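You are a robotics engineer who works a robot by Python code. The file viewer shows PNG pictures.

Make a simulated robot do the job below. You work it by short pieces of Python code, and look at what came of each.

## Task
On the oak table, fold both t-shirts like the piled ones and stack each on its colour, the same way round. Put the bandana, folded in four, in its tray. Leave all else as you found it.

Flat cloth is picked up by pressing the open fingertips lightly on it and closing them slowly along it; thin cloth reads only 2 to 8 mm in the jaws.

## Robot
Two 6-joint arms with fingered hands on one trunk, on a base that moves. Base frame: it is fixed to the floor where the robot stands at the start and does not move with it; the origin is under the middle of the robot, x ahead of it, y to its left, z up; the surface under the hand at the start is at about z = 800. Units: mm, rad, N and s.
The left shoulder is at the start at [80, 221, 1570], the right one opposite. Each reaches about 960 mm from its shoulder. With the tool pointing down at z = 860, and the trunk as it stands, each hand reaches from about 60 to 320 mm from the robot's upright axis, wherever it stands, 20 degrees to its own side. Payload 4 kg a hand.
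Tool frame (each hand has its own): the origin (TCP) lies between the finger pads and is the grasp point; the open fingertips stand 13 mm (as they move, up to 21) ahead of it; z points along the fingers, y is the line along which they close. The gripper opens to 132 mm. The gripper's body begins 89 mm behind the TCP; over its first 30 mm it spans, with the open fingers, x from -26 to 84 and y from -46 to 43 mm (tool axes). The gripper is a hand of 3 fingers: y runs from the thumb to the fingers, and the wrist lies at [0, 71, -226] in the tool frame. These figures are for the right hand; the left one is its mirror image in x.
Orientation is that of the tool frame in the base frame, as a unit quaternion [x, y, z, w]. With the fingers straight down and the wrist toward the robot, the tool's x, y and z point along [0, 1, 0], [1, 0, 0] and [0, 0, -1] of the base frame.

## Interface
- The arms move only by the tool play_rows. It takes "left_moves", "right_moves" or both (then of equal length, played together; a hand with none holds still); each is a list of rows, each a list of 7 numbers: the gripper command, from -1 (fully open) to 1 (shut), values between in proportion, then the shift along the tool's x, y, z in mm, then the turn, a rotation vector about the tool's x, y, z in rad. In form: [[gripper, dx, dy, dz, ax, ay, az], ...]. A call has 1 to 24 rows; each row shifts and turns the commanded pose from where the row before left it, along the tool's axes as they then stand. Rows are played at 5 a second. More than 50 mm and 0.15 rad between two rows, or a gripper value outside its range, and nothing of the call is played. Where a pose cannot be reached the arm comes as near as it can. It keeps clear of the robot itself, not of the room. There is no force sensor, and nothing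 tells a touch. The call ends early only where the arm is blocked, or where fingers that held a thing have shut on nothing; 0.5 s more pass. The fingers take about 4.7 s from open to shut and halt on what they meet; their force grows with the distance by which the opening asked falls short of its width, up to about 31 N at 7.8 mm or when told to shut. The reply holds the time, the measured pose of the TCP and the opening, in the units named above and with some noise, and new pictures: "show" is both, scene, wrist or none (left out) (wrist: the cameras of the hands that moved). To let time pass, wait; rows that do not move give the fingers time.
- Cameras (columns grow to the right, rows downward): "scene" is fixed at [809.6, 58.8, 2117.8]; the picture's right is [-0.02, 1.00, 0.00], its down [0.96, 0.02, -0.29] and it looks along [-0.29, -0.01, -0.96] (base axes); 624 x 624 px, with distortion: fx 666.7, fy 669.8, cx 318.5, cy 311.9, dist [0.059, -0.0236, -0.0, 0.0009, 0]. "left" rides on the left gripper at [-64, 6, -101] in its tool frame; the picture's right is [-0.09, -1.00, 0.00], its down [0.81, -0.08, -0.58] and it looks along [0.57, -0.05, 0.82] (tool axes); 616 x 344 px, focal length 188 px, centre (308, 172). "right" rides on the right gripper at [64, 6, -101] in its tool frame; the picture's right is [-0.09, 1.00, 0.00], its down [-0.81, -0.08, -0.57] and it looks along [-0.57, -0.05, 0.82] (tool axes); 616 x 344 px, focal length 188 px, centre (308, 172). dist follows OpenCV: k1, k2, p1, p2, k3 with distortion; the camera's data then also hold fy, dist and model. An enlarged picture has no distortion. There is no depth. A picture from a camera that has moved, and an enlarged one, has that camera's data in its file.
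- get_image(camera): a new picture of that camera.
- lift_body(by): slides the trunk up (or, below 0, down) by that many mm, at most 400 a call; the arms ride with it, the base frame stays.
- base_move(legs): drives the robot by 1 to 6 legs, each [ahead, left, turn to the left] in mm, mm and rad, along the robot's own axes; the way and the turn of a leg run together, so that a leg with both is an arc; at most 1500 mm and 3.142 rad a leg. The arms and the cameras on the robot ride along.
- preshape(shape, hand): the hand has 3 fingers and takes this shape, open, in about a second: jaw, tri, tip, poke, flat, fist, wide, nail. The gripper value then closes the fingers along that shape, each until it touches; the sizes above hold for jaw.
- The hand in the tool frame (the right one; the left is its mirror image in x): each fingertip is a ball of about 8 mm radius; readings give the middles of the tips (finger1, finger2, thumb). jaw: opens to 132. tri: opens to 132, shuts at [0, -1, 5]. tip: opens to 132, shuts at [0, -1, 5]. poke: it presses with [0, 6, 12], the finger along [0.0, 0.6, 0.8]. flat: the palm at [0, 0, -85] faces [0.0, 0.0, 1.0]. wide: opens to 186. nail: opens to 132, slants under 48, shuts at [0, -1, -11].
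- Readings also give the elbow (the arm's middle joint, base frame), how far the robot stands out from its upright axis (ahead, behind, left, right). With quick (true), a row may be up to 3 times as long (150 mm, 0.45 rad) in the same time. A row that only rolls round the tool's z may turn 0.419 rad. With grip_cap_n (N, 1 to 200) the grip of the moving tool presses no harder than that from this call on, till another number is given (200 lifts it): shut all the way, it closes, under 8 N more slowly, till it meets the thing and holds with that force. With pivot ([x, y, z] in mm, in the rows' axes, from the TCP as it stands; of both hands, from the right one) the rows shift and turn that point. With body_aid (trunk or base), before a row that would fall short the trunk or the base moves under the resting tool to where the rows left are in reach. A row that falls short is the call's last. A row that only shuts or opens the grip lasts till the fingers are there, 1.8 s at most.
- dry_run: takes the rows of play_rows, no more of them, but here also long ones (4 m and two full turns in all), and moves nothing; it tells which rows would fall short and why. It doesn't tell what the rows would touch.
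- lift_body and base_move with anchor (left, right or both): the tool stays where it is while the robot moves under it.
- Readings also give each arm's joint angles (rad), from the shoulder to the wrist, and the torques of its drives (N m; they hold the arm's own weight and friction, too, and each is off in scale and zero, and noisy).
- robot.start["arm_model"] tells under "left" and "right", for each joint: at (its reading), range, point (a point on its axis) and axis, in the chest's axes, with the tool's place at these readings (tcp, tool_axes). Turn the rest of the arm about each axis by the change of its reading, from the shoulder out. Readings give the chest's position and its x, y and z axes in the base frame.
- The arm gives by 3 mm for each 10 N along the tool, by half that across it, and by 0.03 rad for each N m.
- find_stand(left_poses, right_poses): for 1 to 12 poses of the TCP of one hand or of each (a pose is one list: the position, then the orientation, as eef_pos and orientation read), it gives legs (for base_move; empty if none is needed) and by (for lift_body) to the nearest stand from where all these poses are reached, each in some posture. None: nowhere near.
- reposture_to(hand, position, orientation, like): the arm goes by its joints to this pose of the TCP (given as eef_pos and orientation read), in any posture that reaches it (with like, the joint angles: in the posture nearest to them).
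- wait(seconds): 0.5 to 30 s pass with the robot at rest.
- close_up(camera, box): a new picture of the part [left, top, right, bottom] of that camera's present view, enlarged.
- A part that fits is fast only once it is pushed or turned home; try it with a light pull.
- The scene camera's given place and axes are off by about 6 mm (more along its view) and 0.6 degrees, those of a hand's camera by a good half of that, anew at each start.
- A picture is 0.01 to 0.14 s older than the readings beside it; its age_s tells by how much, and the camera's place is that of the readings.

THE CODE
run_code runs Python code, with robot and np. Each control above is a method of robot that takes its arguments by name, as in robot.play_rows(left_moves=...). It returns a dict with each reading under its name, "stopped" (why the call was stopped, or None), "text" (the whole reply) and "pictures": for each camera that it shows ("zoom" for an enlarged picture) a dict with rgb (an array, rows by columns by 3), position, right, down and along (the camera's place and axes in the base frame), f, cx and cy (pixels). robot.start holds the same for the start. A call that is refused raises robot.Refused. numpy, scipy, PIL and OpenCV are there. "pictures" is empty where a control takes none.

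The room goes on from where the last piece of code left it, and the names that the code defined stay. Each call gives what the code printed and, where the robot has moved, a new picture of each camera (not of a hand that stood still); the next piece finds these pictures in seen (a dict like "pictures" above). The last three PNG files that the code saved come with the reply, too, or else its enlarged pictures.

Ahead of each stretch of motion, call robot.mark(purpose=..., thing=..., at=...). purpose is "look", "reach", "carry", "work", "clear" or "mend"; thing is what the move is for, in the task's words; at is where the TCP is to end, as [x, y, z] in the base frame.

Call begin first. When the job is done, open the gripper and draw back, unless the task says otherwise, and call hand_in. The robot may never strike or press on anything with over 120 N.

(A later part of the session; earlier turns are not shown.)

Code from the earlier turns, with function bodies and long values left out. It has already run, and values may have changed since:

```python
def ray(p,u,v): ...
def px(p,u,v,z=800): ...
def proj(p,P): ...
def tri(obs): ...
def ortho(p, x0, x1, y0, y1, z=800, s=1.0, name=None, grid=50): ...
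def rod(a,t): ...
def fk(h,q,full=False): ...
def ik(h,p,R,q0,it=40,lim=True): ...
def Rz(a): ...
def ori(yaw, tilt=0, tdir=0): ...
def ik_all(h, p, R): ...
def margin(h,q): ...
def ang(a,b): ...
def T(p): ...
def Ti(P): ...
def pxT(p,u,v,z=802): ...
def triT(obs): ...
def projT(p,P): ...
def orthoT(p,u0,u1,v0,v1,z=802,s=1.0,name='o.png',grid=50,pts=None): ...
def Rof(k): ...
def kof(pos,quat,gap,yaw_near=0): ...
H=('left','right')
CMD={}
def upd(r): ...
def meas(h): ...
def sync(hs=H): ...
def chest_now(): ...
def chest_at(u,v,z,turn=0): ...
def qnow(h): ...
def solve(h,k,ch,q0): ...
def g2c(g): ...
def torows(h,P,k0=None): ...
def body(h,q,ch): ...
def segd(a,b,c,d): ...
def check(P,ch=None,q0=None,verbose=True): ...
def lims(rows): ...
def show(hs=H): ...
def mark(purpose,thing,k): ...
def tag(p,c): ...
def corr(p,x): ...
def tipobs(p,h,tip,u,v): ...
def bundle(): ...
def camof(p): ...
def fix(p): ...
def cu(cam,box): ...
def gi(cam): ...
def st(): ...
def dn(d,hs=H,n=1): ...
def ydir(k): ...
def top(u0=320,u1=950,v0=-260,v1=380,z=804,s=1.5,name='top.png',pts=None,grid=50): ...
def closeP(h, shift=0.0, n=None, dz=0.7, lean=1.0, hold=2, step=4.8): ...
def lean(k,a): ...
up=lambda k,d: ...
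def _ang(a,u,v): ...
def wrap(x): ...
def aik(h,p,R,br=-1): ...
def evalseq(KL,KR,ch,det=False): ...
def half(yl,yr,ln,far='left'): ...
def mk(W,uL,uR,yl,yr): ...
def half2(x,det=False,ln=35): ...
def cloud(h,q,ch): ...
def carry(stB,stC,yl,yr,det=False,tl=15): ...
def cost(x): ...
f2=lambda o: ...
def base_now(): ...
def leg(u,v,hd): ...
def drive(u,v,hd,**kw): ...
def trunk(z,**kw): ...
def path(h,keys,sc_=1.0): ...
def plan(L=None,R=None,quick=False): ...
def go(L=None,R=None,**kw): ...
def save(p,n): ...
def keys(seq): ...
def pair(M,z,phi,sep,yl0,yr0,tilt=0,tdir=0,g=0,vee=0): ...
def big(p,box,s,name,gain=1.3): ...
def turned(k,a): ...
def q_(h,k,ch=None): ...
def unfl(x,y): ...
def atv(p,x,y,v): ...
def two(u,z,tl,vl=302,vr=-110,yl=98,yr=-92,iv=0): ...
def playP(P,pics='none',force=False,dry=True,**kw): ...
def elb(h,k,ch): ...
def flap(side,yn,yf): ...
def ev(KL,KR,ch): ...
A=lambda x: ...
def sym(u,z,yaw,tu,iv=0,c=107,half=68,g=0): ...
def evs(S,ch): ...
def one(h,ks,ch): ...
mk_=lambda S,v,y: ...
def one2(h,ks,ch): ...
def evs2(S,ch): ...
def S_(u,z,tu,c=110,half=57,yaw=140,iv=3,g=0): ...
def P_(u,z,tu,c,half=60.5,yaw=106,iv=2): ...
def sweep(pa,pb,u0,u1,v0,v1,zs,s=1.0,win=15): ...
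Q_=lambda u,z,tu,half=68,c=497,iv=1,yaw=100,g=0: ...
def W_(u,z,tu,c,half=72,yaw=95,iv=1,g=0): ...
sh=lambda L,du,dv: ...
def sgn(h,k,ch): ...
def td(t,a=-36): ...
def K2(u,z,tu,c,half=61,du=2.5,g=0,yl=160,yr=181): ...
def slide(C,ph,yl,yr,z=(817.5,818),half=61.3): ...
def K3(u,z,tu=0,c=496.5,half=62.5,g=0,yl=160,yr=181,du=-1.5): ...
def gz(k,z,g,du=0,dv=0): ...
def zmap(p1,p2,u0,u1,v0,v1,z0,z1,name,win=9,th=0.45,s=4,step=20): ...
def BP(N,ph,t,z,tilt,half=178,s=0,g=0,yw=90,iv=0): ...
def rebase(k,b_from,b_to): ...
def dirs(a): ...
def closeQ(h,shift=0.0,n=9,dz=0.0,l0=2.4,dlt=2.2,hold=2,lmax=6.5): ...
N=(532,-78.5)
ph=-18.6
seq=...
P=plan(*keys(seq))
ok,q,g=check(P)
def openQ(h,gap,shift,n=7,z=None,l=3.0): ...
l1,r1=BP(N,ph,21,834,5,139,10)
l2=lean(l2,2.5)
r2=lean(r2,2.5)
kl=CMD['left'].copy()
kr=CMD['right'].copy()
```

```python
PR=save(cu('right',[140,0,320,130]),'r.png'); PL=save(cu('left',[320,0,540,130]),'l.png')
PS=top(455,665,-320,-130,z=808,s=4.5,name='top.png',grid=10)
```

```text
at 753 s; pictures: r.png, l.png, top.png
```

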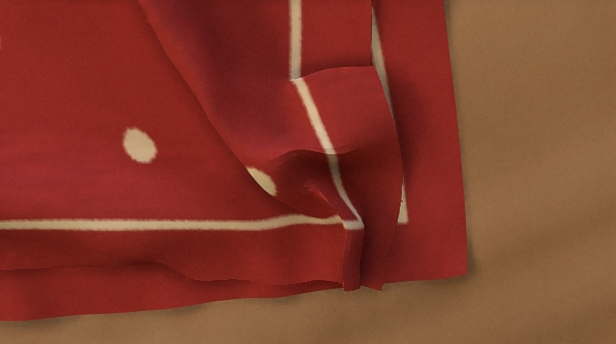

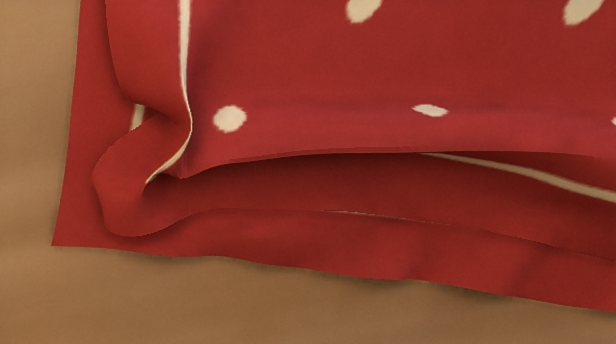

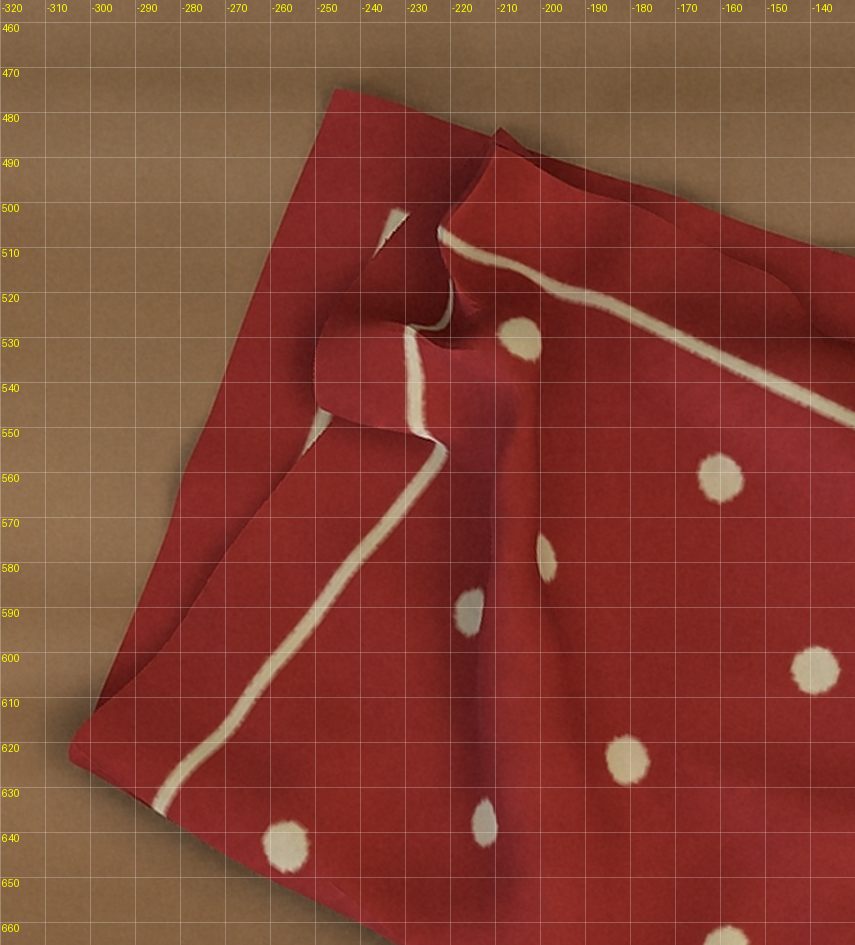

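```python
pin=np.array([683,-122,816.3,60,22,-14,0.])
s0=lean(np.array([582,-184,816.6,-125,8,-4,10.]),2.5); s1=lean(np.array([492,-241,816.3,-125,0,0,10.]),2.5)
L=[(8,up(pin,45)+[-10,15,0,0,0,0,0]),(12,up(pin,5)),(14,pin),(16,pin)]
R=[(8,up(s0,50)+[-25,-25,0,0,0,0,0]),(13,up(s0,10)),(16,s0)]
P=plan(L,R); ok,q,g=check(P)
if ok and g>8:
    mark('mend','bandana',s0); playP(P); st()
    PS=top(455,725,-320,-60,z=808,s=3.3,name='top.png',grid=20)
```

```text
check {'left': 'err 34.3 marg 0.14 dq 0.39', 'right': 'err 0.0 marg 0.39 dq 0.09'} armgap (17, 12, 3, 3) lowest 894 vmax 344 {'left': [-0.21, 0.61, 0.18, 1.24, -0.64, 0.58], 'right': [-0.22, 0.5, 0.43, 0.92, -0.75, 1.25]}
at 753 s; pictures: none, as the robot has not moved
```

```python
A_=lambda *a:np.array(a,float)
KL=[A_(683,-122,816,65,10,-8,0),A_(683,-122,816,65,10,-8,0),A_(705,-20,816,65,10,-5,0),A_(672,-126,815,71,0,0,50),A_(620,-160,1010,85,10,0,0)]
KR=[A_(582,-184,816,-120,0,0,10),A_(492,-241,816,-120,0,0,10),A_(580,0,816,-109,0,0,40),A_(558,-87,815,-109,0,0,50),A_(500,-150,1010,-95,10,0,0)]
res=[]
for bu in (160,190,205):
  for bv in (-100,-50,0,50,100,150):
    for hd in (-55,-45,-35,-25):
      for cz in (1480,1530,1585):
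        m,g,e=ev(KL,KR,chest_at(bu,bv,cz,hd))
        if m>0: res.append((round(float(m),2),round(g),round(e),bu,bv,hd,cz))
res.sort(key=lambda r:-min(r[0],r[1]/60,(r[2]+10)/150))
for r_ in res[:12]: print(r_)
KL=[A_(557,-470,985,90,5,0,0),A_(557,-600,930,90,0,0,0),A_(557,-705,830,90,0,10,0)]
KR=[A_(437,-470,985,-90,5,0,0),A_(437,-600,930,-90,0,0,0),A_(437,-705,830,-90,0,10,0)]
res=[]
for bu in (60,100,140,180):
  for bv in (-600,-550,-500,-450,-400,-350):
    for hd in (-45,-35,-25,-15):
      for cz in (1480,1530,1585):
        m,g,e=ev(KL,KR,chest_at(bu,bv,cz,hd))
        if m>0: res.append((round(float(m),2),round(g),round(e),bu,bv,hd,cz))
res.sort(key=lambda r:-min(r[0],r[1]/60,(r[2]+10)/150)); print()
for r_ in res[:14]: print(r_)
```

```text
(0.35, 12, 72, 160, -100, -25, 1480)
(0.23, 12, 65, 160, -100, -25, 1530)
(0.24, 12, 37, 160, -50, -45, 1480)
(0.33, 12, 65, 160, -50, -35, 1480)
(0.36, 12, 74, 160, -50, -25, 1480)
(0.33, 12, 77, 160, -50, -25, 1530)
(0.2, 12, 28, 160, 0, -55, 1480)
(0.26, 12, 59, 160, 0, -45, 1480)
(0.27, 12, 82, 160, 0, -35, 1480)
(0.28, 12, 74, 160, 0, -35, 1530)
(0.28, 12, 73, 160, 0, -25, 1480)
(0.4, 12, 76, 160, 0, -25, 1530)

(0.4, 28, 63, 60, -500, -25, 1530)
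(0.38, 24, 57, 100, -550, -15, 1530)
(0.38, 28, 55, 140, -500, -15, 1530)
(0.37, 28, 46, 60, -450, -35, 1530)
(0.36, 23, 81, 60, -550, -15, 1530)
(0.36, 28, 43, 180, -500, -15, 1530)
(0.38, 21, 48, 100, -600, -15, 1585)
(0.35, 28, 67, 100, -500, -15, 1530)
(0.34, 28, 55, 100, -450, -25, 1530)
(0.4, 27, 40, 140, -550, -15, 1530)
(0.43, 28, 39, 100, -500, -25, 1530)
(0.37, 28, 39, 140, -550, -15, 1585)
(0.32, 26, 52, 60, -550, -25, 1585)
(0.32, 26, 84, 60, -500, -15, 1480)
at 753 s; pictures: none, as the robot has not moved
```

```python
pin=np.array([683,-120,814.6,65,10,-6,0.])
s0=lean(np.array([580,-185,816.6,-120,0,0,10.]),2.5); s1=lean(np.array([492,-241,816.3,-120,0,0,10.]),2.5)
mark('mend','bandana',s0)
drive(160,0,-25); trunk(1530)
L=[(5,up(pin,35)+[-8,20,0,0,0,0,0]),(8,up(pin,5)),(10,pin),(12,pin)]
R=[(6,up(s0,42)+[-15,-45,0,0,0,0,0]),(9,up(s0,14)+[-2,-3,0,0,0,0,0]),(12,s0)]
P=plan(L,R); ok,q,g=check(P)
if ok and g>8:
    playP(P); st()
    PR=save(gi('right'),'r.png')
```

```text
base [161.3  -0.1 -25. ] None
left meas [647.    6.5 915.3  72.7   0.8   2.3  23.1] cmd [647.    6.5 915.3  72.7   0.8   2.3  24. ]
right meas [ 535.5 -368.5  916.  -107.5   -0.8   -2.5   29.2] cmd [ 535.5 -368.5  916.  -107.5   -0.8   -2.5   30. ]
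chest [161.8, -20.1, 1530.4] None
check {'left': 'err 0.0 marg 0.55 dq 0.08', 'right': 'err 0.1 marg 0.49 dq 0.10'} armgap (16, 11, 3, 3) lowest 891 vmax 223 {'left': [-0.08, 0.12, 1.17, 0.78, -1.16, 1.31], 'right': [-0.43, 0.14, 1.19, 0.65, -1.07, 1.84]}
check {'left': 'err 0.0 marg 0.55 dq 0.08', 'right': 'err 0.1 marg 0.49 dq 0.10'} armgap (16, 11, 3, 3) lowest 891 vmax 223 {'left': [-0.08, 0.12, 1.17, 0.78, -1.16, 1.31], 'right': [-0.43, 0.14, 1.19, 0.65, -1.07, 1.84]}
left meas [ 683.4 -120.5  814.6   64.9    9.9   -5.9    0. ] cmd [ 683.  -120.   814.6   65.    10.    -6.     0. ]
right meas [ 580.1 -184.7  816.7 -119.9   -1.    -2.1    9.5] cmd [ 580.  -185.   816.6 -120.    -1.2   -2.2   10. ]
  left dz 0.0 z 814.6 gap 0.0 [[-12.0, -0.2, 3.0], [12.0, 0.5, 2.7], [0.5, 2.0, -1.0]] [-0.36, 9.3, -0.33, 5.92, 0.49, -0.04, 0.0]
  right dz 0.1 z 816.7 gap 9.5 [[11.5, 14.3, 5.2], [-12.3, 12.6, 4.4], [0.7, -14.1, 3.3]] [-2.54, 11.85, -2.08, 8.51, 0.56, -0.33, 0.01]
at 760 s; pictures: scene, right, left, r.png
```

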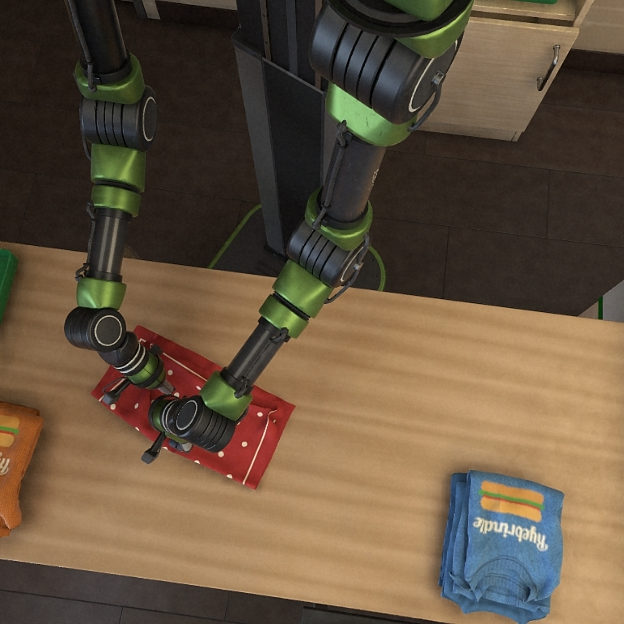

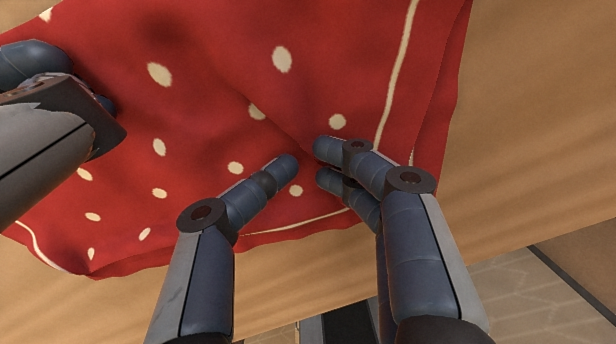

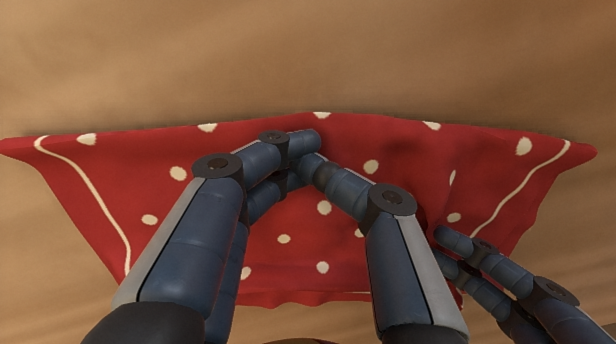

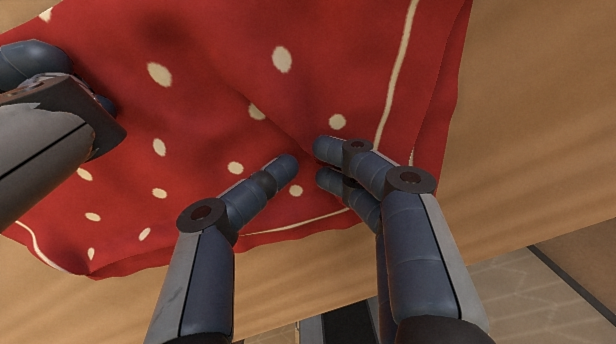

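```python
pin[2]=812.2
s0b=lean(np.array([580,-185,815.8,-120,0,0,10.]),1.5); s1=lean(np.array([494,-238,815.8,-120,0,0,10.]),1.5)
go(L=[(2,pin)],R=[(2,s0b)]); st()
mark('mend','bandana',s1)
go(R=[(12,s1),(14,up(s1,15)+[-4,-3,0,0,0,0,0]),(18,up(s1,75)+[-10,-15,0,6,0,0,14])]); st()
PR=save(gi('right'),'r.png'); PS=top(420,820,-340,140,z=806,s=2,name='top.png')
```

```text
check {'left': 'err 0.0 marg 0.85 dq 0.02', 'right': 'err 0.1 marg 0.94 dq 0.02'} armgap (17, 0, 3, 3) lowest 889 vmax 223 {'left': [-0.08, 0.12, 1.16, 0.78, -1.15, 1.3], 'right': [-0.42, 0.13, 1.19, 0.67, -1.07, 1.82]}
left meas [ 683.7 -120.4  814.    64.9    9.9   -5.9    0. ] cmd [ 683.  -120.   812.2   65.    10.    -6.     0. ]
right meas [ 580.  -184.7  816.1 -119.9   -0.7   -1.3    9.9] cmd [ 580.  -185.   815.8 -120.    -0.7   -1.3   10. ]
  left dz 1.8 z 814.0 gap 0.0 [[-12.0, -0.2, 3.0], [12.5, -0.5, 2.0], [0.5, 2.0, -1.0]] [-0.94, 8.29, -0.32, 4.33, 0.43, -0.08, 0.07]
  right dz 0.3 z 816.1 gap 9.9 [[11.5, 14.3, 5.2], [-12.3, 12.6, 4.4], [0.7, -14.1, 3.3]] [-2.6, 10.73, -1.5, 8.06, 0.64, -0.44, -0.01]
check {'right': 'err 0.1 marg 0.54 dq 0.08'} armgap (30, 0, 3, 3) lowest 892 vmax 223 {'right': [-0.19, -0.13, 1.71, 0.67, -1.47, 1.71]}
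right meas [ 483.4 -253.   890.3 -114.1   -0.8   -1.4   22.8] cmd [ 484.  -253.   890.8 -114.    -0.7   -1.3   24. ]
  left dz 0.9 z 813.1 gap 0.0 [[-12.0, -0.2, 3.0], [11.5, -2.8, 0.1], [0.5, 2.0, -1.0]] [-0.18, 8.6, -0.41, 5.65, 0.24, 0.12, 0.0]
  right dz -0.5 z 890.3 gap 22.8 [[12.4, 20.2, 4.5], [-11.3, 20.1, 4.9], [0.9, -21.0, 4.5]] [-3.3, 6.26, -1.71, 9.9, 0.48, -0.6, 0.12]
at 765 s; pictures: scene, right, r.png, top.png
```

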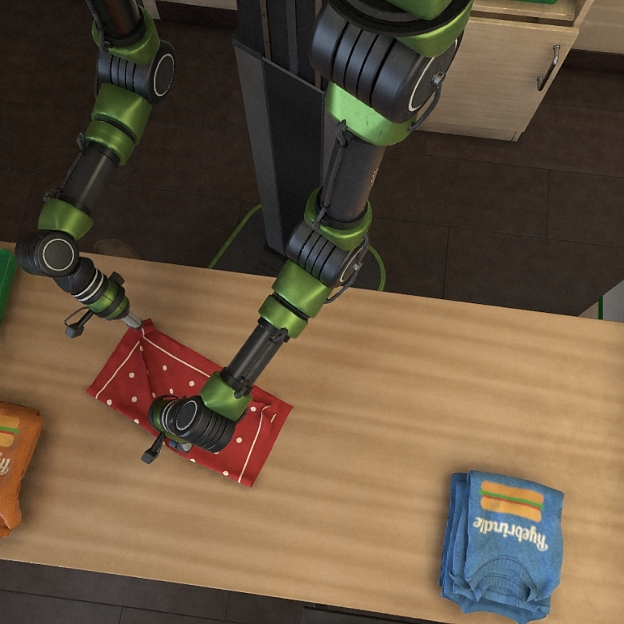

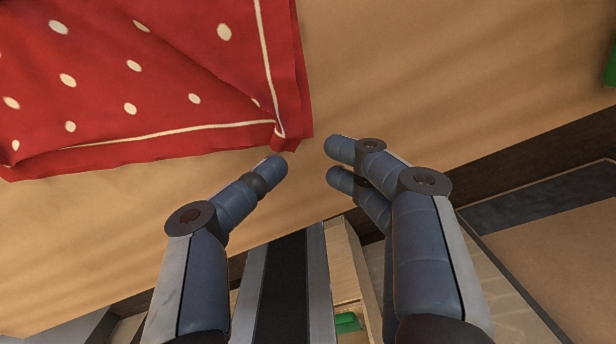

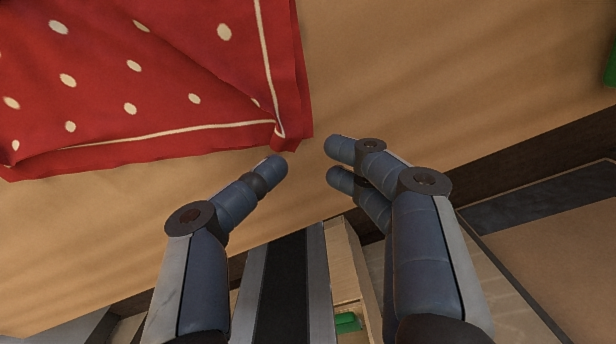

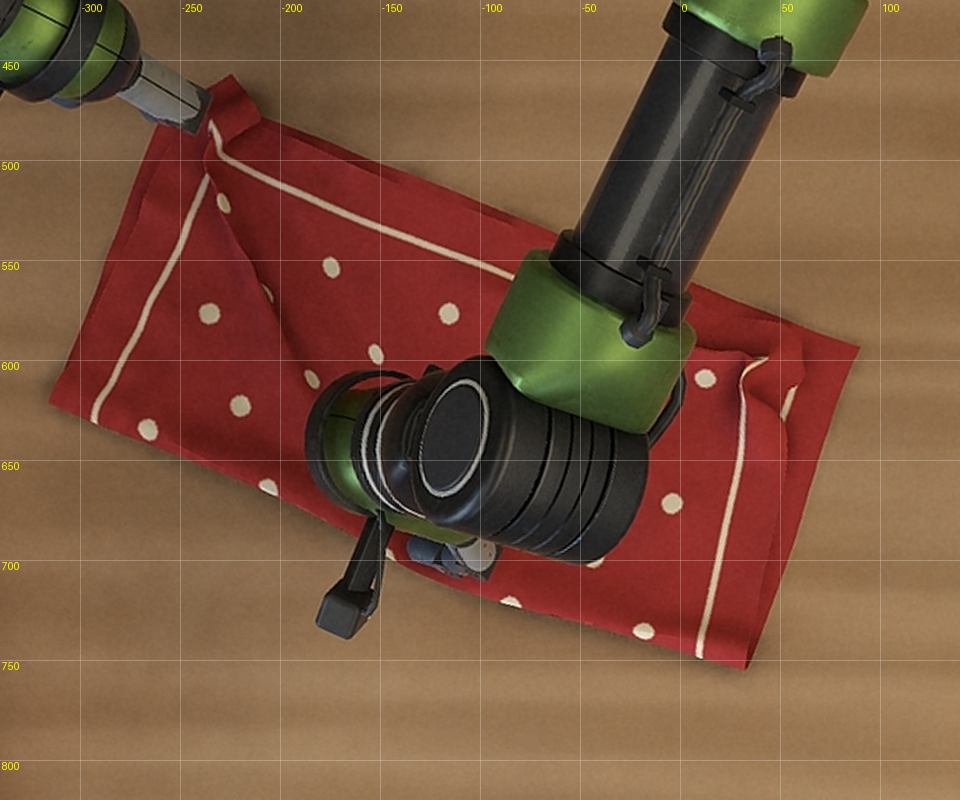

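```python
pin2=np.array([708,-42,813.2,-100,12,6,0.])
hl=np.array([585,55,885,71,0,0,24.])
L=[(2,up(CMD['left'],16)),(6,np.array([640,-20,880,68,5,-3,12.])),(11,hl),(18,hl)]
R=[(4,np.array([520,-240,890,-112,0,0,20.])),(11,up(pin2,55)+[-30,-55,0,0,0,0,5]),(15,up(pin2,10)),(18,pin2)]
P=plan(L,R); ok,q,g=check(P)
if ok and g>8:
    mark('mend','bandana',pin2); playP(P); st()
    PL=save(cu('left',[250,0,560,175]),'l.png'); PS=top(520,780,-110,130,z=808,s=3.6,name='top.png',grid=20)
```

```text
check {'left': 'err 0.1 marg 0.35 dq 0.13', 'right': 'err 10.2 marg 0.00 dq 0.27'} armgap (41, 14, 4, 3) lowest 895 vmax 231 {'left': [0.28, -0.24, 1.79, 0.69, -1.66, 1.42], 'right': [-0.63, 0.78, 0.03, 1.24, -0.73, 0.93]}
at 765 s; pictures: none, as the robot has not moved
```

```python
pin2=np.array([708,-42,816.2,-85,28,8,0.])
R=[(4,np.array([520,-240,890,-110,4,0,20.])),(11,up(pin2,55)+[-30,-55,0,-5,-4,-3,5]),(15,up(pin2,10)),(18,pin2)]
P=plan(L,R); ok,q,g=check(P)
if ok and g>8:
    mark('mend','bandana',pin2); playP(P); st()
    PL=save(cu('left',[250,0,560,175]),'l.png'); PS=top(520,780,-110,130,z=808,s=3.6,name='top.png',grid=20)
```

```text
check {'left': 'err 0.1 marg 0.35 dq 0.13', 'right': 'err 0.0 marg 0.50 dq 0.15'} armgap (45, 14, 4, 3) lowest 879 vmax 231 {'left': [0.28, -0.24, 1.79, 0.69, -1.66, 1.42], 'right': [-0.63, 0.49, 0.53, 1.15, -0.83, 0.74]}
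check {'left': 'err 0.1 marg 0.35 dq 0.13', 'right': 'err 0.0 marg 0.50 dq 0.15'} armgap (45, 14, 4, 3) lowest 879 vmax 231 {'left': [0.28, -0.24, 1.79, 0.69, -1.66, 1.42], 'right': [-0.63, 0.49, 0.53, 1.15, -0.83, 0.74]}
left meas [585.   54.1 884.1  70.8  -0.2   0.   22.8] cmd [585.  55. 885.  71.   0.   0.  24.]
right meas [709.3 -41.2 816.9 -84.9  28.1   8.    0. ] cmd [708.  -42.  816.2 -85.   28.    8.    0. ]
  left dz -0.9 z 884.1 gap 22.8 [[-12.4, 20.2, 5.7], [11.8, 20.6, 5.6], [1.2, -21.0, 4.1]] [0.12, 3.05, -0.31, 7.08, 0.51, -0.19, 0.04]
  right dz 0.7 z 816.9 gap 0.0 [[12.0, -0.6, 3.6], [-11.8, -0.8, 2.3], [0.6, 2.3, -0.5]] [-4.2, 15.49, -2.4, 6.78, 0.55, -0.83, 0.09]
at 771 s; pictures: scene, right, left, l.png, top.png
```

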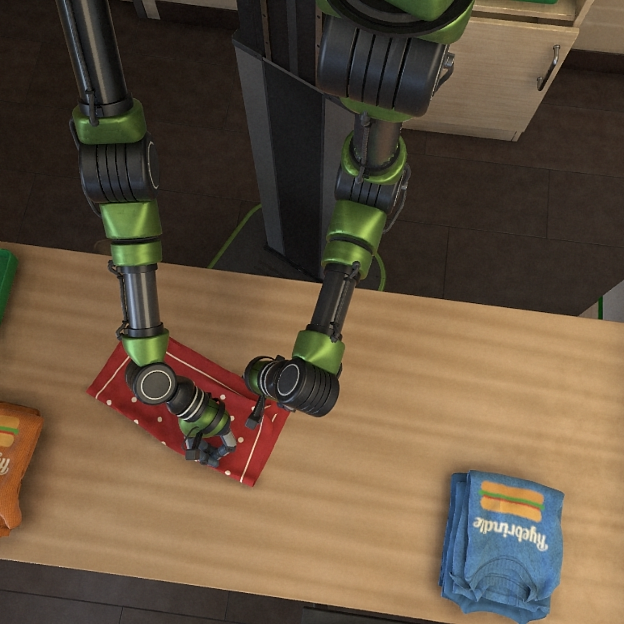

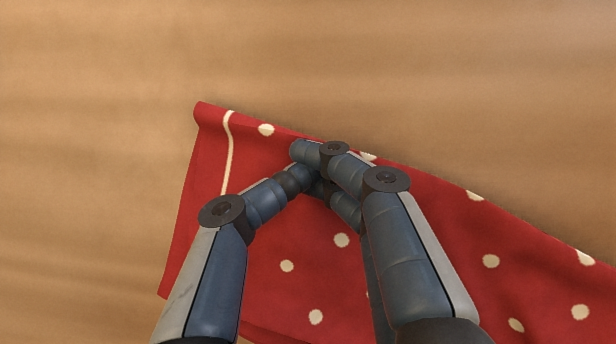

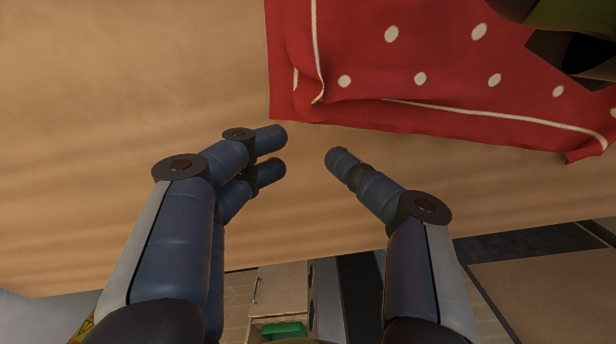

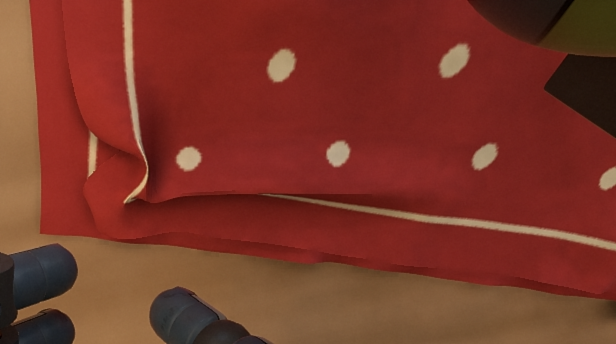

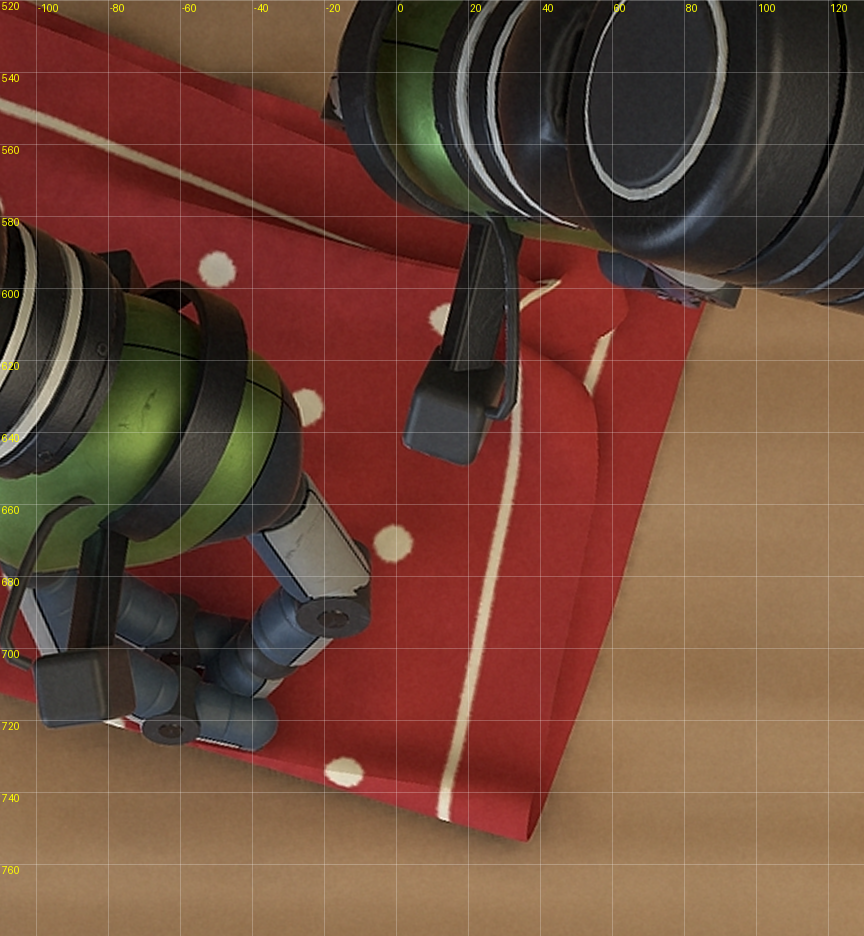

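```python
pin2[2]=814
s0=lean(np.array([630,22,816,80,0,-3,10.]),1.5); s1=lean(np.array([590,74,815.8,80,0,0,10.]),1.5)
L=[(4,up(s0,22)+[-3,4,0,0,0,0,2]),(7,s0),(15,s1),(17,up(s1,15)+[-2,3,0,0,0,0,0]),(21,up(s1,70)+[0,-5,0,-4,0,0,20])]
R=[(2,pin2),(21,pin2)]
P=plan(L,R); ok,q,g=check(P)
if ok and g>5:
    mark('mend','bandana',s1); playP(P); st()
    PL=save(gi('left'),'l.png'); PS=top(420,820,-340,140,z=806,s=2,name='top.png')
```

```text
check {'left': 'err 0.1 marg 0.38 dq 0.08', 'right': 'err 0.0 marg 0.48 dq 0.06'} armgap (-4, 6, 3, 3) lowest 877 vmax 230 {'left': [0.31, -0.26, 1.8, 0.67, -1.63, 1.47], 'right': [-0.63, 0.5, 0.51, 1.16, -0.82, 0.72]}
at 771 s; pictures: none, as the robot has not moved
```

```python
s0=np.array([624,20,817.3,85,0,-10,6.]); s1=np.array([588,68,816.6,85,0,-5,6.])
L=[(4,up(s0,22)+[-3,4,0,0,0,0,2]),(7,s0),(15,s1),(17,up(s1,15)+[-2,3,0,0,0,0,0]),(21,up(s1,70)+[0,0,0,-8,0,5,24])]
P=plan(L,R); ok,q,g=check(P)
if ok and g>5:
    mark('mend','bandana',s1); playP(P); st()
    PL=save(gi('left'),'l.png'); PS=top(420,820,-340,140,z=806,s=2,name='top.png')
```

```text
check {'left': 'err 0.1 marg 0.38 dq 0.09', 'right': 'err 0.0 marg 0.48 dq 0.06'} armgap (13, 6, 3, 3) lowest 877 vmax 230 {'left': [0.33, -0.26, 1.81, 0.69, -1.63, 1.47], 'right': [-0.63, 0.5, 0.51, 1.16, -0.82, 0.72]}
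check {'left': 'err 0.1 marg 0.38 dq 0.09', 'right': 'err 0.0 marg 0.48 dq 0.06'} armgap (13, 6, 3, 3) lowest 877 vmax 230 {'left': [0.33, -0.26, 1.81, 0.69, -1.63, 1.47], 'right': [-0.63, 0.5, 0.51, 1.16, -0.82, 0.72]}
left meas [587.6  67.5 886.   77.   -0.2   0.1  30.6] cmd [588.   68.  886.6  77.    0.    0.   30. ]
right meas [707.9 -40.9 814.8 -84.9  27.8   8.    0. ] cmd [708. -42. 814. -85.  28.   8.   0.]
  left dz -0.6 z 886.0 gap 30.6 [[-12.3, 23.0, 5.2], [11.2, 23.7, 4.9], [-0.2, -24.1, 4.1]] [0.25, 3.12, -0.51, 6.89, 0.38, -0.14, 0.1]
  right dz 0.8 z 814.8 gap 0.0 [[12.0, -0.6, 3.6], [-12.3, -5.8, 0.1], [0.4, 3.0, -0.3]] [-2.08, 15.25, -2.42, 7.29, 0.39, -0.36, 0.06]
at 776 s; pictures: scene, left, l.png, top.png
```

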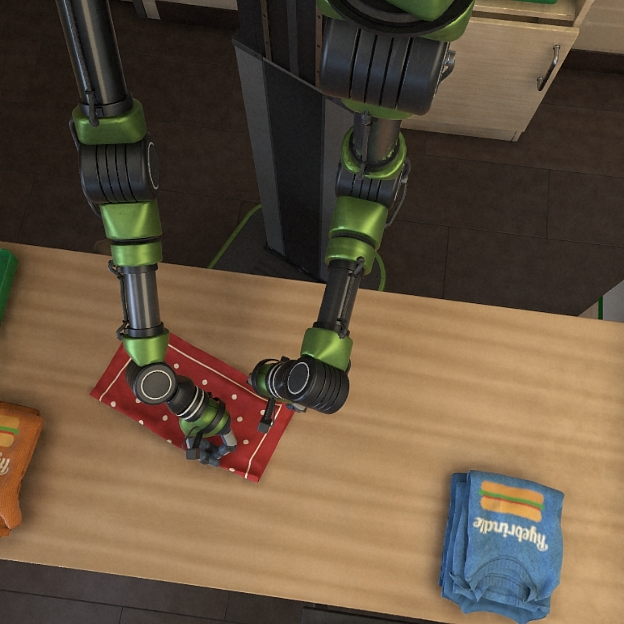

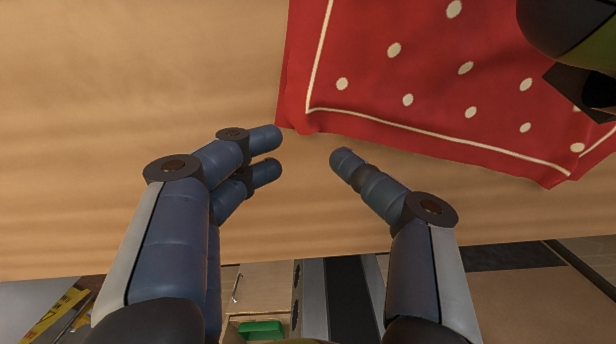

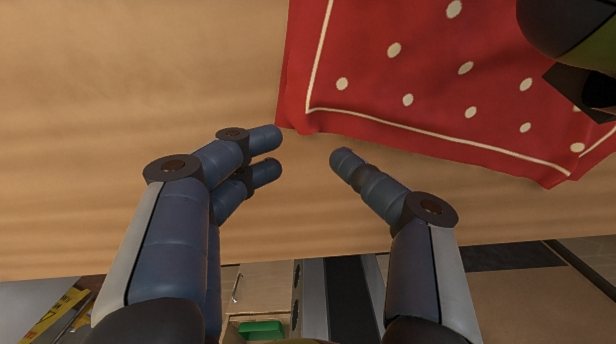

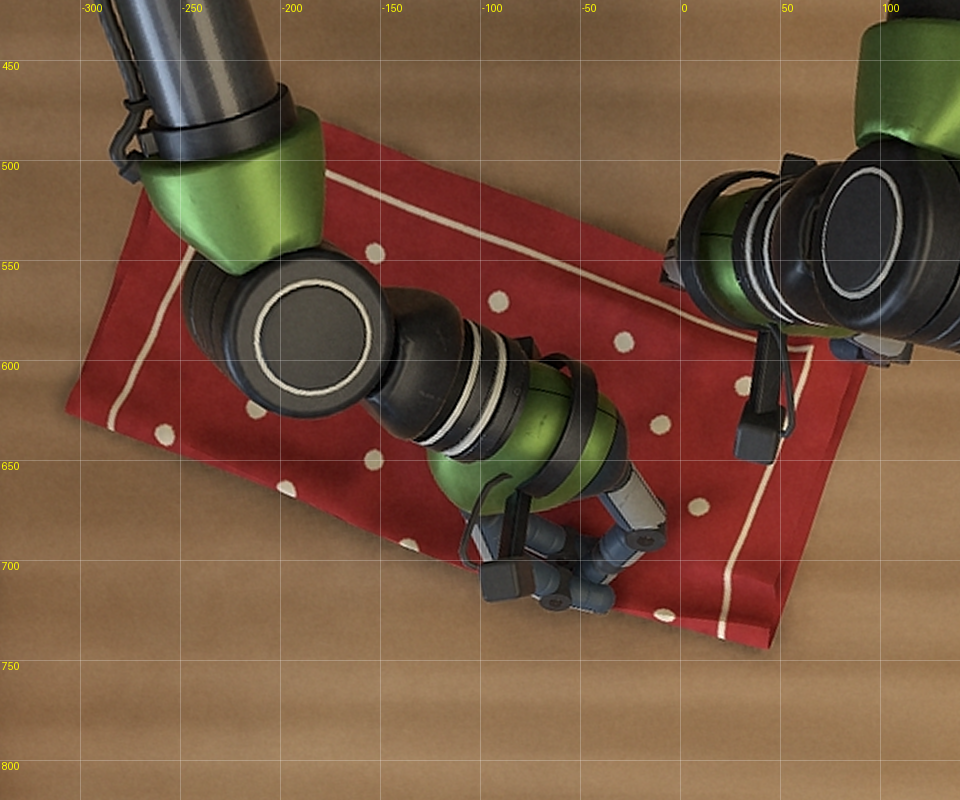

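```python
kl=lean(np.array([662,-123.5,813.6,69.5,0,0,44.]),2.0); kr=lean(np.array([546,-80,813.6,-110.5,0,0,44.]),2.0)
print(np.round(ev([kl],[kr],chest_now()),2))
R=[(2,up(CMD['right'],18)),(8,np.array([600,-130,885,-100,14,3,22.])),(14,up(kr,60)+[-25,-40,0,0,0,0,0]),(18,up(kr,40))]
L=[(4,np.array([600,65,895,75,0,0,34.])),(11,np.array([665,20,895,72,3,0,42.])),(18,up(kl,50)+[0,25,0,0,0,0,0])]
P=plan(L,R); ok,q,g=check(P)
if ok and g>5:
    mark('reach','bandana',kr); playP(P); st()
    PS=top(420,820,-340,140,z=805,s=2,name='top.png')
```

```text
[ 0.5 32.2 95.9]
check {'left': 'err 0.1 marg 0.34 dq 0.07', 'right': 'err 0.1 marg 0.58 dq 0.16'} armgap (-8, 17, 3, 4) lowest 886 vmax 230 {'left': [-0.09, 0.11, 1.37, 0.66, -1.39, 1.64], 'right': [-0.67, 0.06, 1.39, 0.6, -1.12, 1.99]}
at 776 s; pictures: none, as the robot has not moved
```

```python
kl=lean(np.array([667,-125.5,813.6,69.5,0,0,44.]),2.0); kr=lean(np.array([541,-78,813.6,-110.5,0,0,44.]),2.0)
R=[(2,up(CMD['right'],18)),(8,np.array([590,-130,880,-100,14,3,22.])),(14,up(kr,48)+[-25,-30,0,0,0,0,0]),(19,up(kr,30))]
L=[(4,np.array([600,65,895,75,0,0,34.])),(11,np.array([675,20,890,72,3,0,42.])),(16,up(kl,55)+[8,25,0,0,0,0,0]),(19,up(kl,32))]
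P=plan(L,R); ok,q,g=check(P)
if ok and g>3:
    mark('reach','bandana',kr); playP(P); st()
    PS=top(420,820,-340,140,z=805,s=2,name='top.png')
```

```text
check {'left': 'err 0.1 marg 0.34 dq 0.07', 'right': 'err 0.1 marg 0.58 dq 0.17'} armgap (2, 18, 3, 4) lowest 886 vmax 230 {'left': [-0.14, 0.17, 1.23, 0.67, -1.31, 1.64], 'right': [-0.68, 0.06, 1.37, 0.61, -1.09, 1.98]}
at 776 s; pictures: none, as the robot has not moved
```

```python
print([round(float(ev([a],[b_],chest_now())[1])) for a,b_ in zip(P['left'],P['right'])])
print(np.round(ev([kl],[kr],chest_now()),1))
idx=list(range(len(P['left'])))[-24:]
print(robot.dry_run(left_moves=torows('left',P['left'][idx]),right_moves=torows('right',P['right'][idx]))['text'][:300])
```

```text
[71, 66, 63, 66, 76, 90, 104, 111, 112, 111, 107, 96, 82, 70, 64, 62, 59, 53, 43]
[ 0.4 43.  93.4]
every row is in reach
left fingertips at the last pose, as now bent (base frame): [[670.0, -187.0, 841.0], [648.0, -176.0, 841.0], [638.0, -223.0, 840.0]]
right fingertips at the last pose, as now bent (base frame): [[539.0, -144.0, 840.0], [520.0, -129.0, 843.0], [527.0, -142.0, 844.0]]
at 776 s; pictures: scene
```

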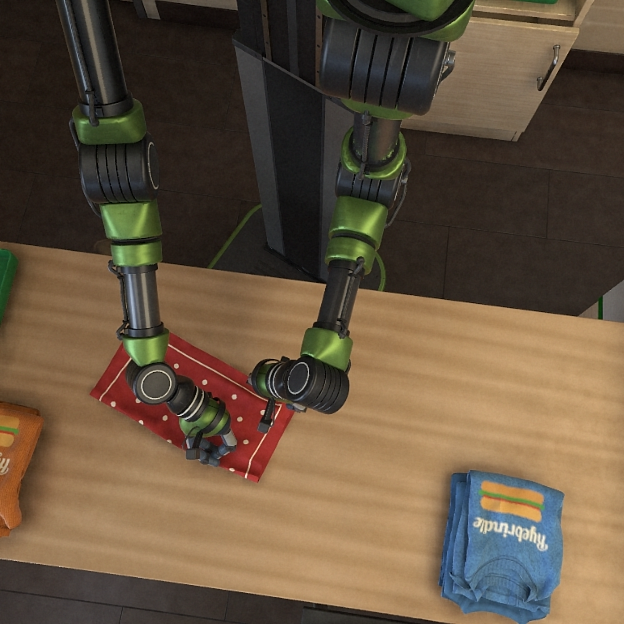

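```python
mark('reach','bandana',kr); playP(P); st()
PS=top(420,820,-340,140,z=805,s=2,name='top.png')
```

```text
check {'left': 'err 0.1 marg 0.34 dq 0.07', 'right': 'err 0.1 marg 0.58 dq 0.17'} armgap (2, 18, 3, 4) lowest 886 vmax 230 {'left': [-0.14, 0.17, 1.23, 0.67, -1.31, 1.64], 'right': [-0.68, 0.06, 1.37, 0.61, -1.09, 1.98]}
left meas [ 667.1 -126.8  845.4   69.8    0.9    1.7   43.2] cmd [ 667.  -125.5  845.6   69.5    0.7    1.9   44. ]
right meas [ 540.5  -77.9  843.7 -110.6   -0.7   -2.    42.8] cmd [ 541.   -78.   843.6 -110.5   -0.7   -1.9   44. ]
  left dz -0.2 z 845.4 gap 43.2 [[-12.2, 29.4, 5.4], [11.7, 29.9, 4.7], [-0.2, -30.3, 3.9]] [-0.01, 10.33, -0.35, 6.44, 0.5, 0.1, -0.01]
  right dz 0.1 z 843.7 gap 42.8 [[12.1, 30.3, 6.3], [-12.1, 30.4, 6.0], [-0.4, -30.8, 3.5]] [-3.55, 10.49, -2.28, 8.91, 0.56, -0.21, 0.07]
at 780 s; pictures: scene, right, left, top.png
```

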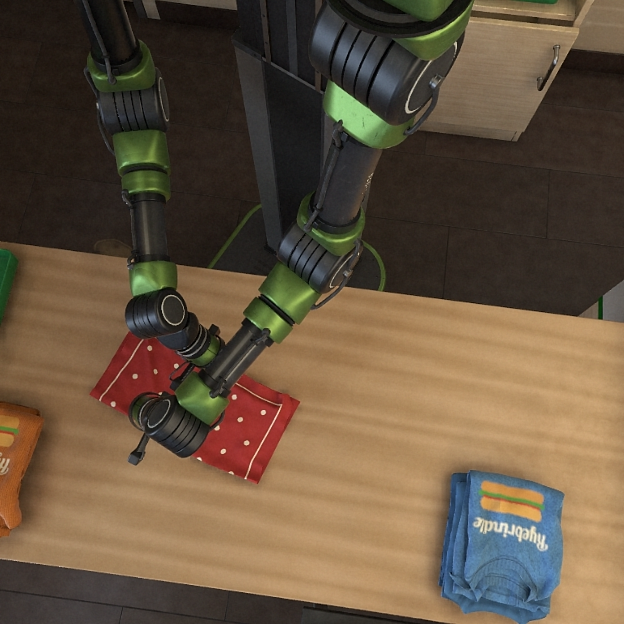

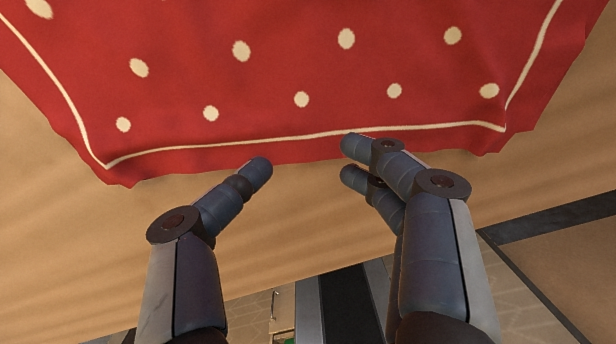

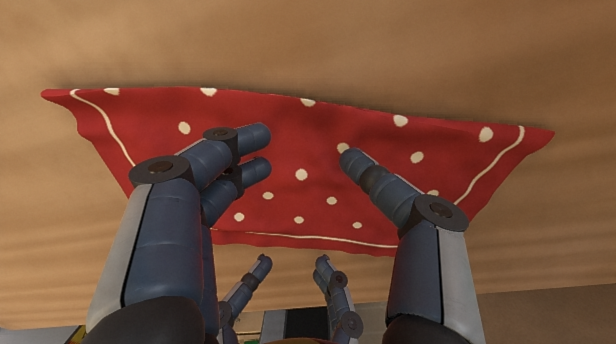

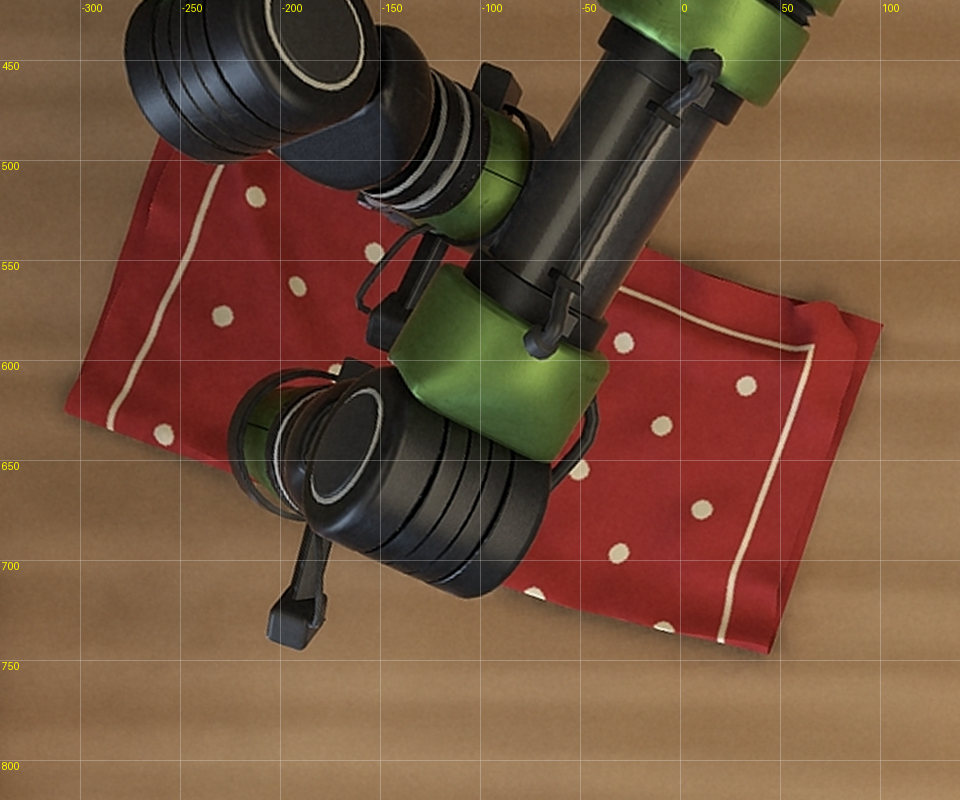

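```python
pr=gi('right'); pl=gi('left')
f=np.array([np.cos(np.radians(-20.5)),np.sin(np.radians(-20.5))]); l=np.array([-f[1],f[0]]); O=kr[:2]
def ts(X): return np.round([(X[:2]-O)@f,(X[:2]-O)@l],1)
for n,(p,x,y) in {'R dot':(pr,302,99),'R line':(pr,305,137),'R edge':(pr,305,162),'R lc left':(pr,107,166),'R lc right':(pr,504,130),'L dot1':(pl,301,174),'L dot2':(pl,299,220),'L dot0':(pl,308,102),'L edge':(pl,308,98),'L cornL':(pl,41,93),'L cornR':(pl,555,133)}.items(): print(n,ts(pxT(p,x,y,804.5)))
print(ts(kl))
for X in ([582,101],[625,-307],[746,45],[490,-260]): print(ts(np.array(X)))
```

```text
R dot [32.2 -1.7]
R line [ 3.  -0.9]
R edge [-20.3   1.5]
R lc left [ -4.6 167.2]
R lc right [  -8.9 -163.3]
L dot1 [94.   1.3]
L dot2 [30.8 -1.2]
L dot0 [158.8   1. ]
L edge [161.6   1.2]
L cornL [144.7 198.8]
L cornR [ 155.5 -189.9]
[134.7  -0.4]
[-24.3 182. ]
[ 158.9 -185.1]
[148.9 187. ]
[  16.  -188.3]
at 780 s; pictures: none, as the robot has not moved
```

```python
kl[2]=813.3; kr[2]=813.5
go(L=[(3,up(kl,5)),(6,kl)],R=[(3,up(kr,5)),(6,kr)]); st()
mark('work','bandana',kr)
playP({h:closeQ(h,shift=0,n=11,dz=0,l0=2.0,dlt=2.0,lmax=5) for h in H}); st()
PS=top(420,820,-340,140,z=805,s=2,name='top.png')
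```

```text
check {'left': 'err 0.1 marg 0.73 dq 0.07', 'right': 'err 0.1 marg 0.94 dq 0.06'} armgap (2, 5, 3, 4) lowest 892 vmax 223 {'left': [-0.14, 0.21, 1.08, 0.69, -1.22, 1.56], 'right': [-0.68, 0.09, 1.24, 0.64, -1.01, 1.92]}
left meas [ 667.3 -126.9  815.7   69.6    0.7    1.3   43.2] cmd [ 667.  -125.5  813.3   69.5    0.7    1.9   44. ]
right meas [ 541.1  -77.1  815.9 -110.6   -0.4   -1.7   42.5] cmd [ 541.   -78.   813.5 -110.5   -0.7   -1.9   44. ]
  left dz 2.4 z 815.7 gap 43.2 [[-12.2, 29.4, 5.4], [11.7, 29.9, 4.7], [-0.2, -30.3, 3.9]] [0.1, 9.14, -0.41, 3.95, -0.03, 0.04, -0.04]
  right dz 2.4 z 815.9 gap 42.5 [[12.1, 30.3, 6.3], [-12.1, 30.4, 6.0], [-0.2, -30.1, 3.8]] [-2.5, 7.27, -1.69, 7.75, 0.29, -0.58, 0.05]
check {'left': 'err 0.0 marg 0.79 dq 0.03', 'right': 'err 0.0 marg 0.98 dq 0.03'} armgap (2, 6, 3, 4) lowest 892 vmax 224 {'left': [-0.16, 0.22, 1.08, 0.64, -1.21, 1.61], 'right': [-0.71, 0.11, 1.23, 0.58, -1.02, 1.97]}
left meas [ 666.8 -126.4  813.1   69.8    1.8    4.6   11.2] cmd [ 667.  -125.5  813.3   69.5    1.8    4.7    0. ]
right meas [ 541.3  -78.   814.3 -110.6   -1.6   -4.7   12.9] cmd [ 541.   -78.   813.5 -110.5   -1.8   -4.7    0. ]
  left dz -0.2 z 813.1 gap 11.2 [[-12.1, 8.0, 3.5], [11.8, 8.4, 3.7], [-0.5, -5.8, -0.5]] [-0.05, 11.26, -0.36, 6.04, 0.3, 0.27, -0.07]
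  right dz 0.8 z 814.3 gap 12.9 [[11.7, 8.1, 1.7], [-12.1, 9.5, 2.5], [-0.1, -6.1, -0.2]] [-3.68, 8.43, -2.11, 8.37, 0.55, -0.6, 0.14]
at 786 s; pictures: scene, right, left, top.png
```

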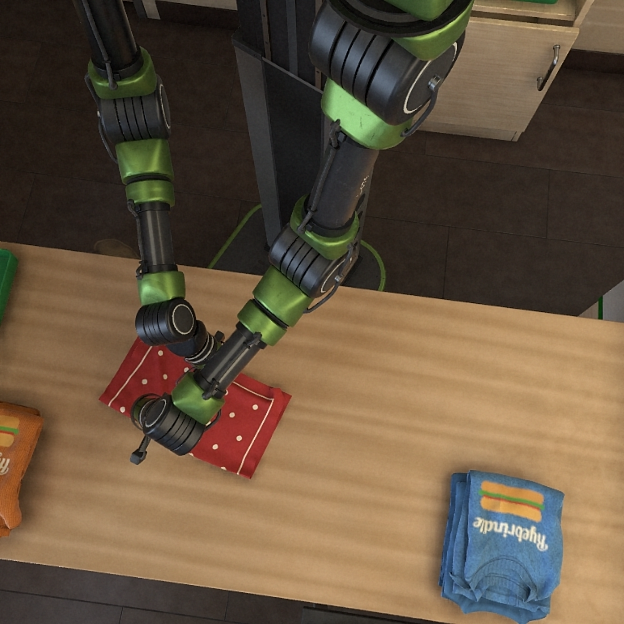

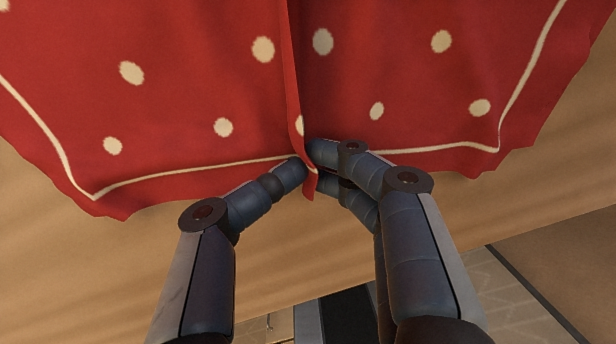

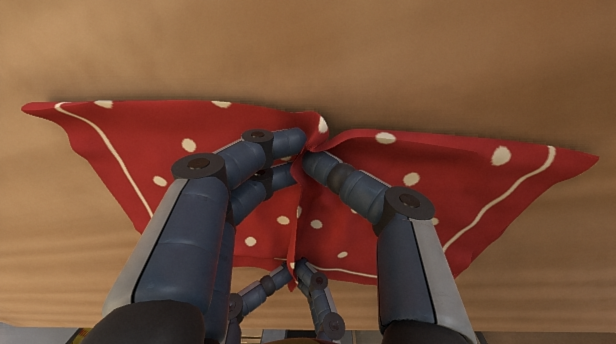

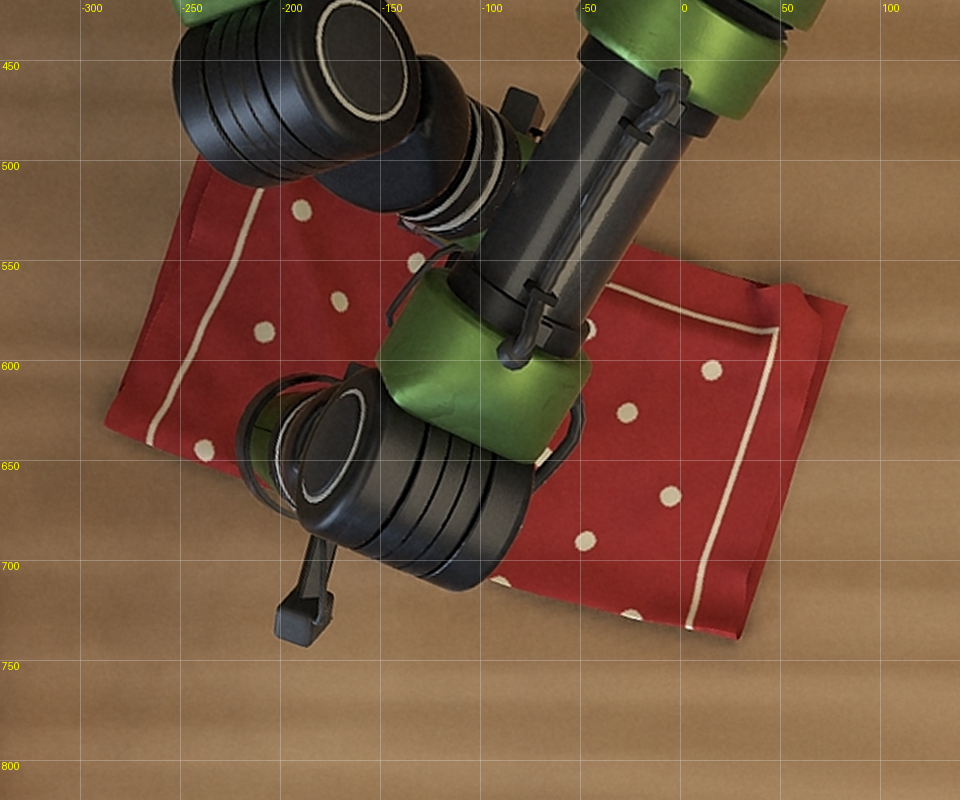

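```python
B2=(100,-500,-15)
def TP(v,z,tv=0,c=497,half=67.3,g=0,tu=0): return np.array([c+half,v,z,90,tu,tv,g],float),np.array([c-half,v,z,-90,tu,tv,g],float)
hl,hr=[rebase(k,B2,base_now()) for k in TP(-410,1000,tu=6)]
print(hl,hr,np.round(ev([hl],[hr],chest_now()),2))
def mix(a,b,w,z): 
    k=a*(1-w)+b*w; k[2]=z; return k
L=[(3,mix(CMD['left'],hl,0.02,845)),(8,mix(CMD['left'],hl,0.25,930)),(14,hl)]
R=[(3,mix(CMD['right'],hr,0.02,845)),(8,mix(CMD['right'],hr,0.25,930)),(14,hr)]
P=plan(L,R); ok,q,g=check(P)
print(np.round(np.linalg.norm(P['left'][:,:3]-P['right'][:,:3],axis=1),1))
```

```text
[ 634.3    8.1 1000.    80.     5.9   -1.     0. ] [ 501.7   31.4 1000.  -100.     5.9   -1.     0. ] [ 0.3 18.7 61.4]
check {'left': 'err 0.0 marg 0.34 dq 0.09', 'right': 'err 0.0 marg 0.66 dq 0.07'} armgap (-2, 12, 3, 4) lowest 901 vmax 230 {'left': [0.16, -0.17, 2.06, 0.69, -1.67, 1.79], 'right': [-0.98, 0.02, 1.86, 0.46, -1.34, 2.27]}
[134.6 134.6 134.6 134.6 134.5 134.4 134.3 134.2 134.1 134.1 134.  134.1 134.3 134.6]
at 786 s; pictures: none, as the robot has not moved
```

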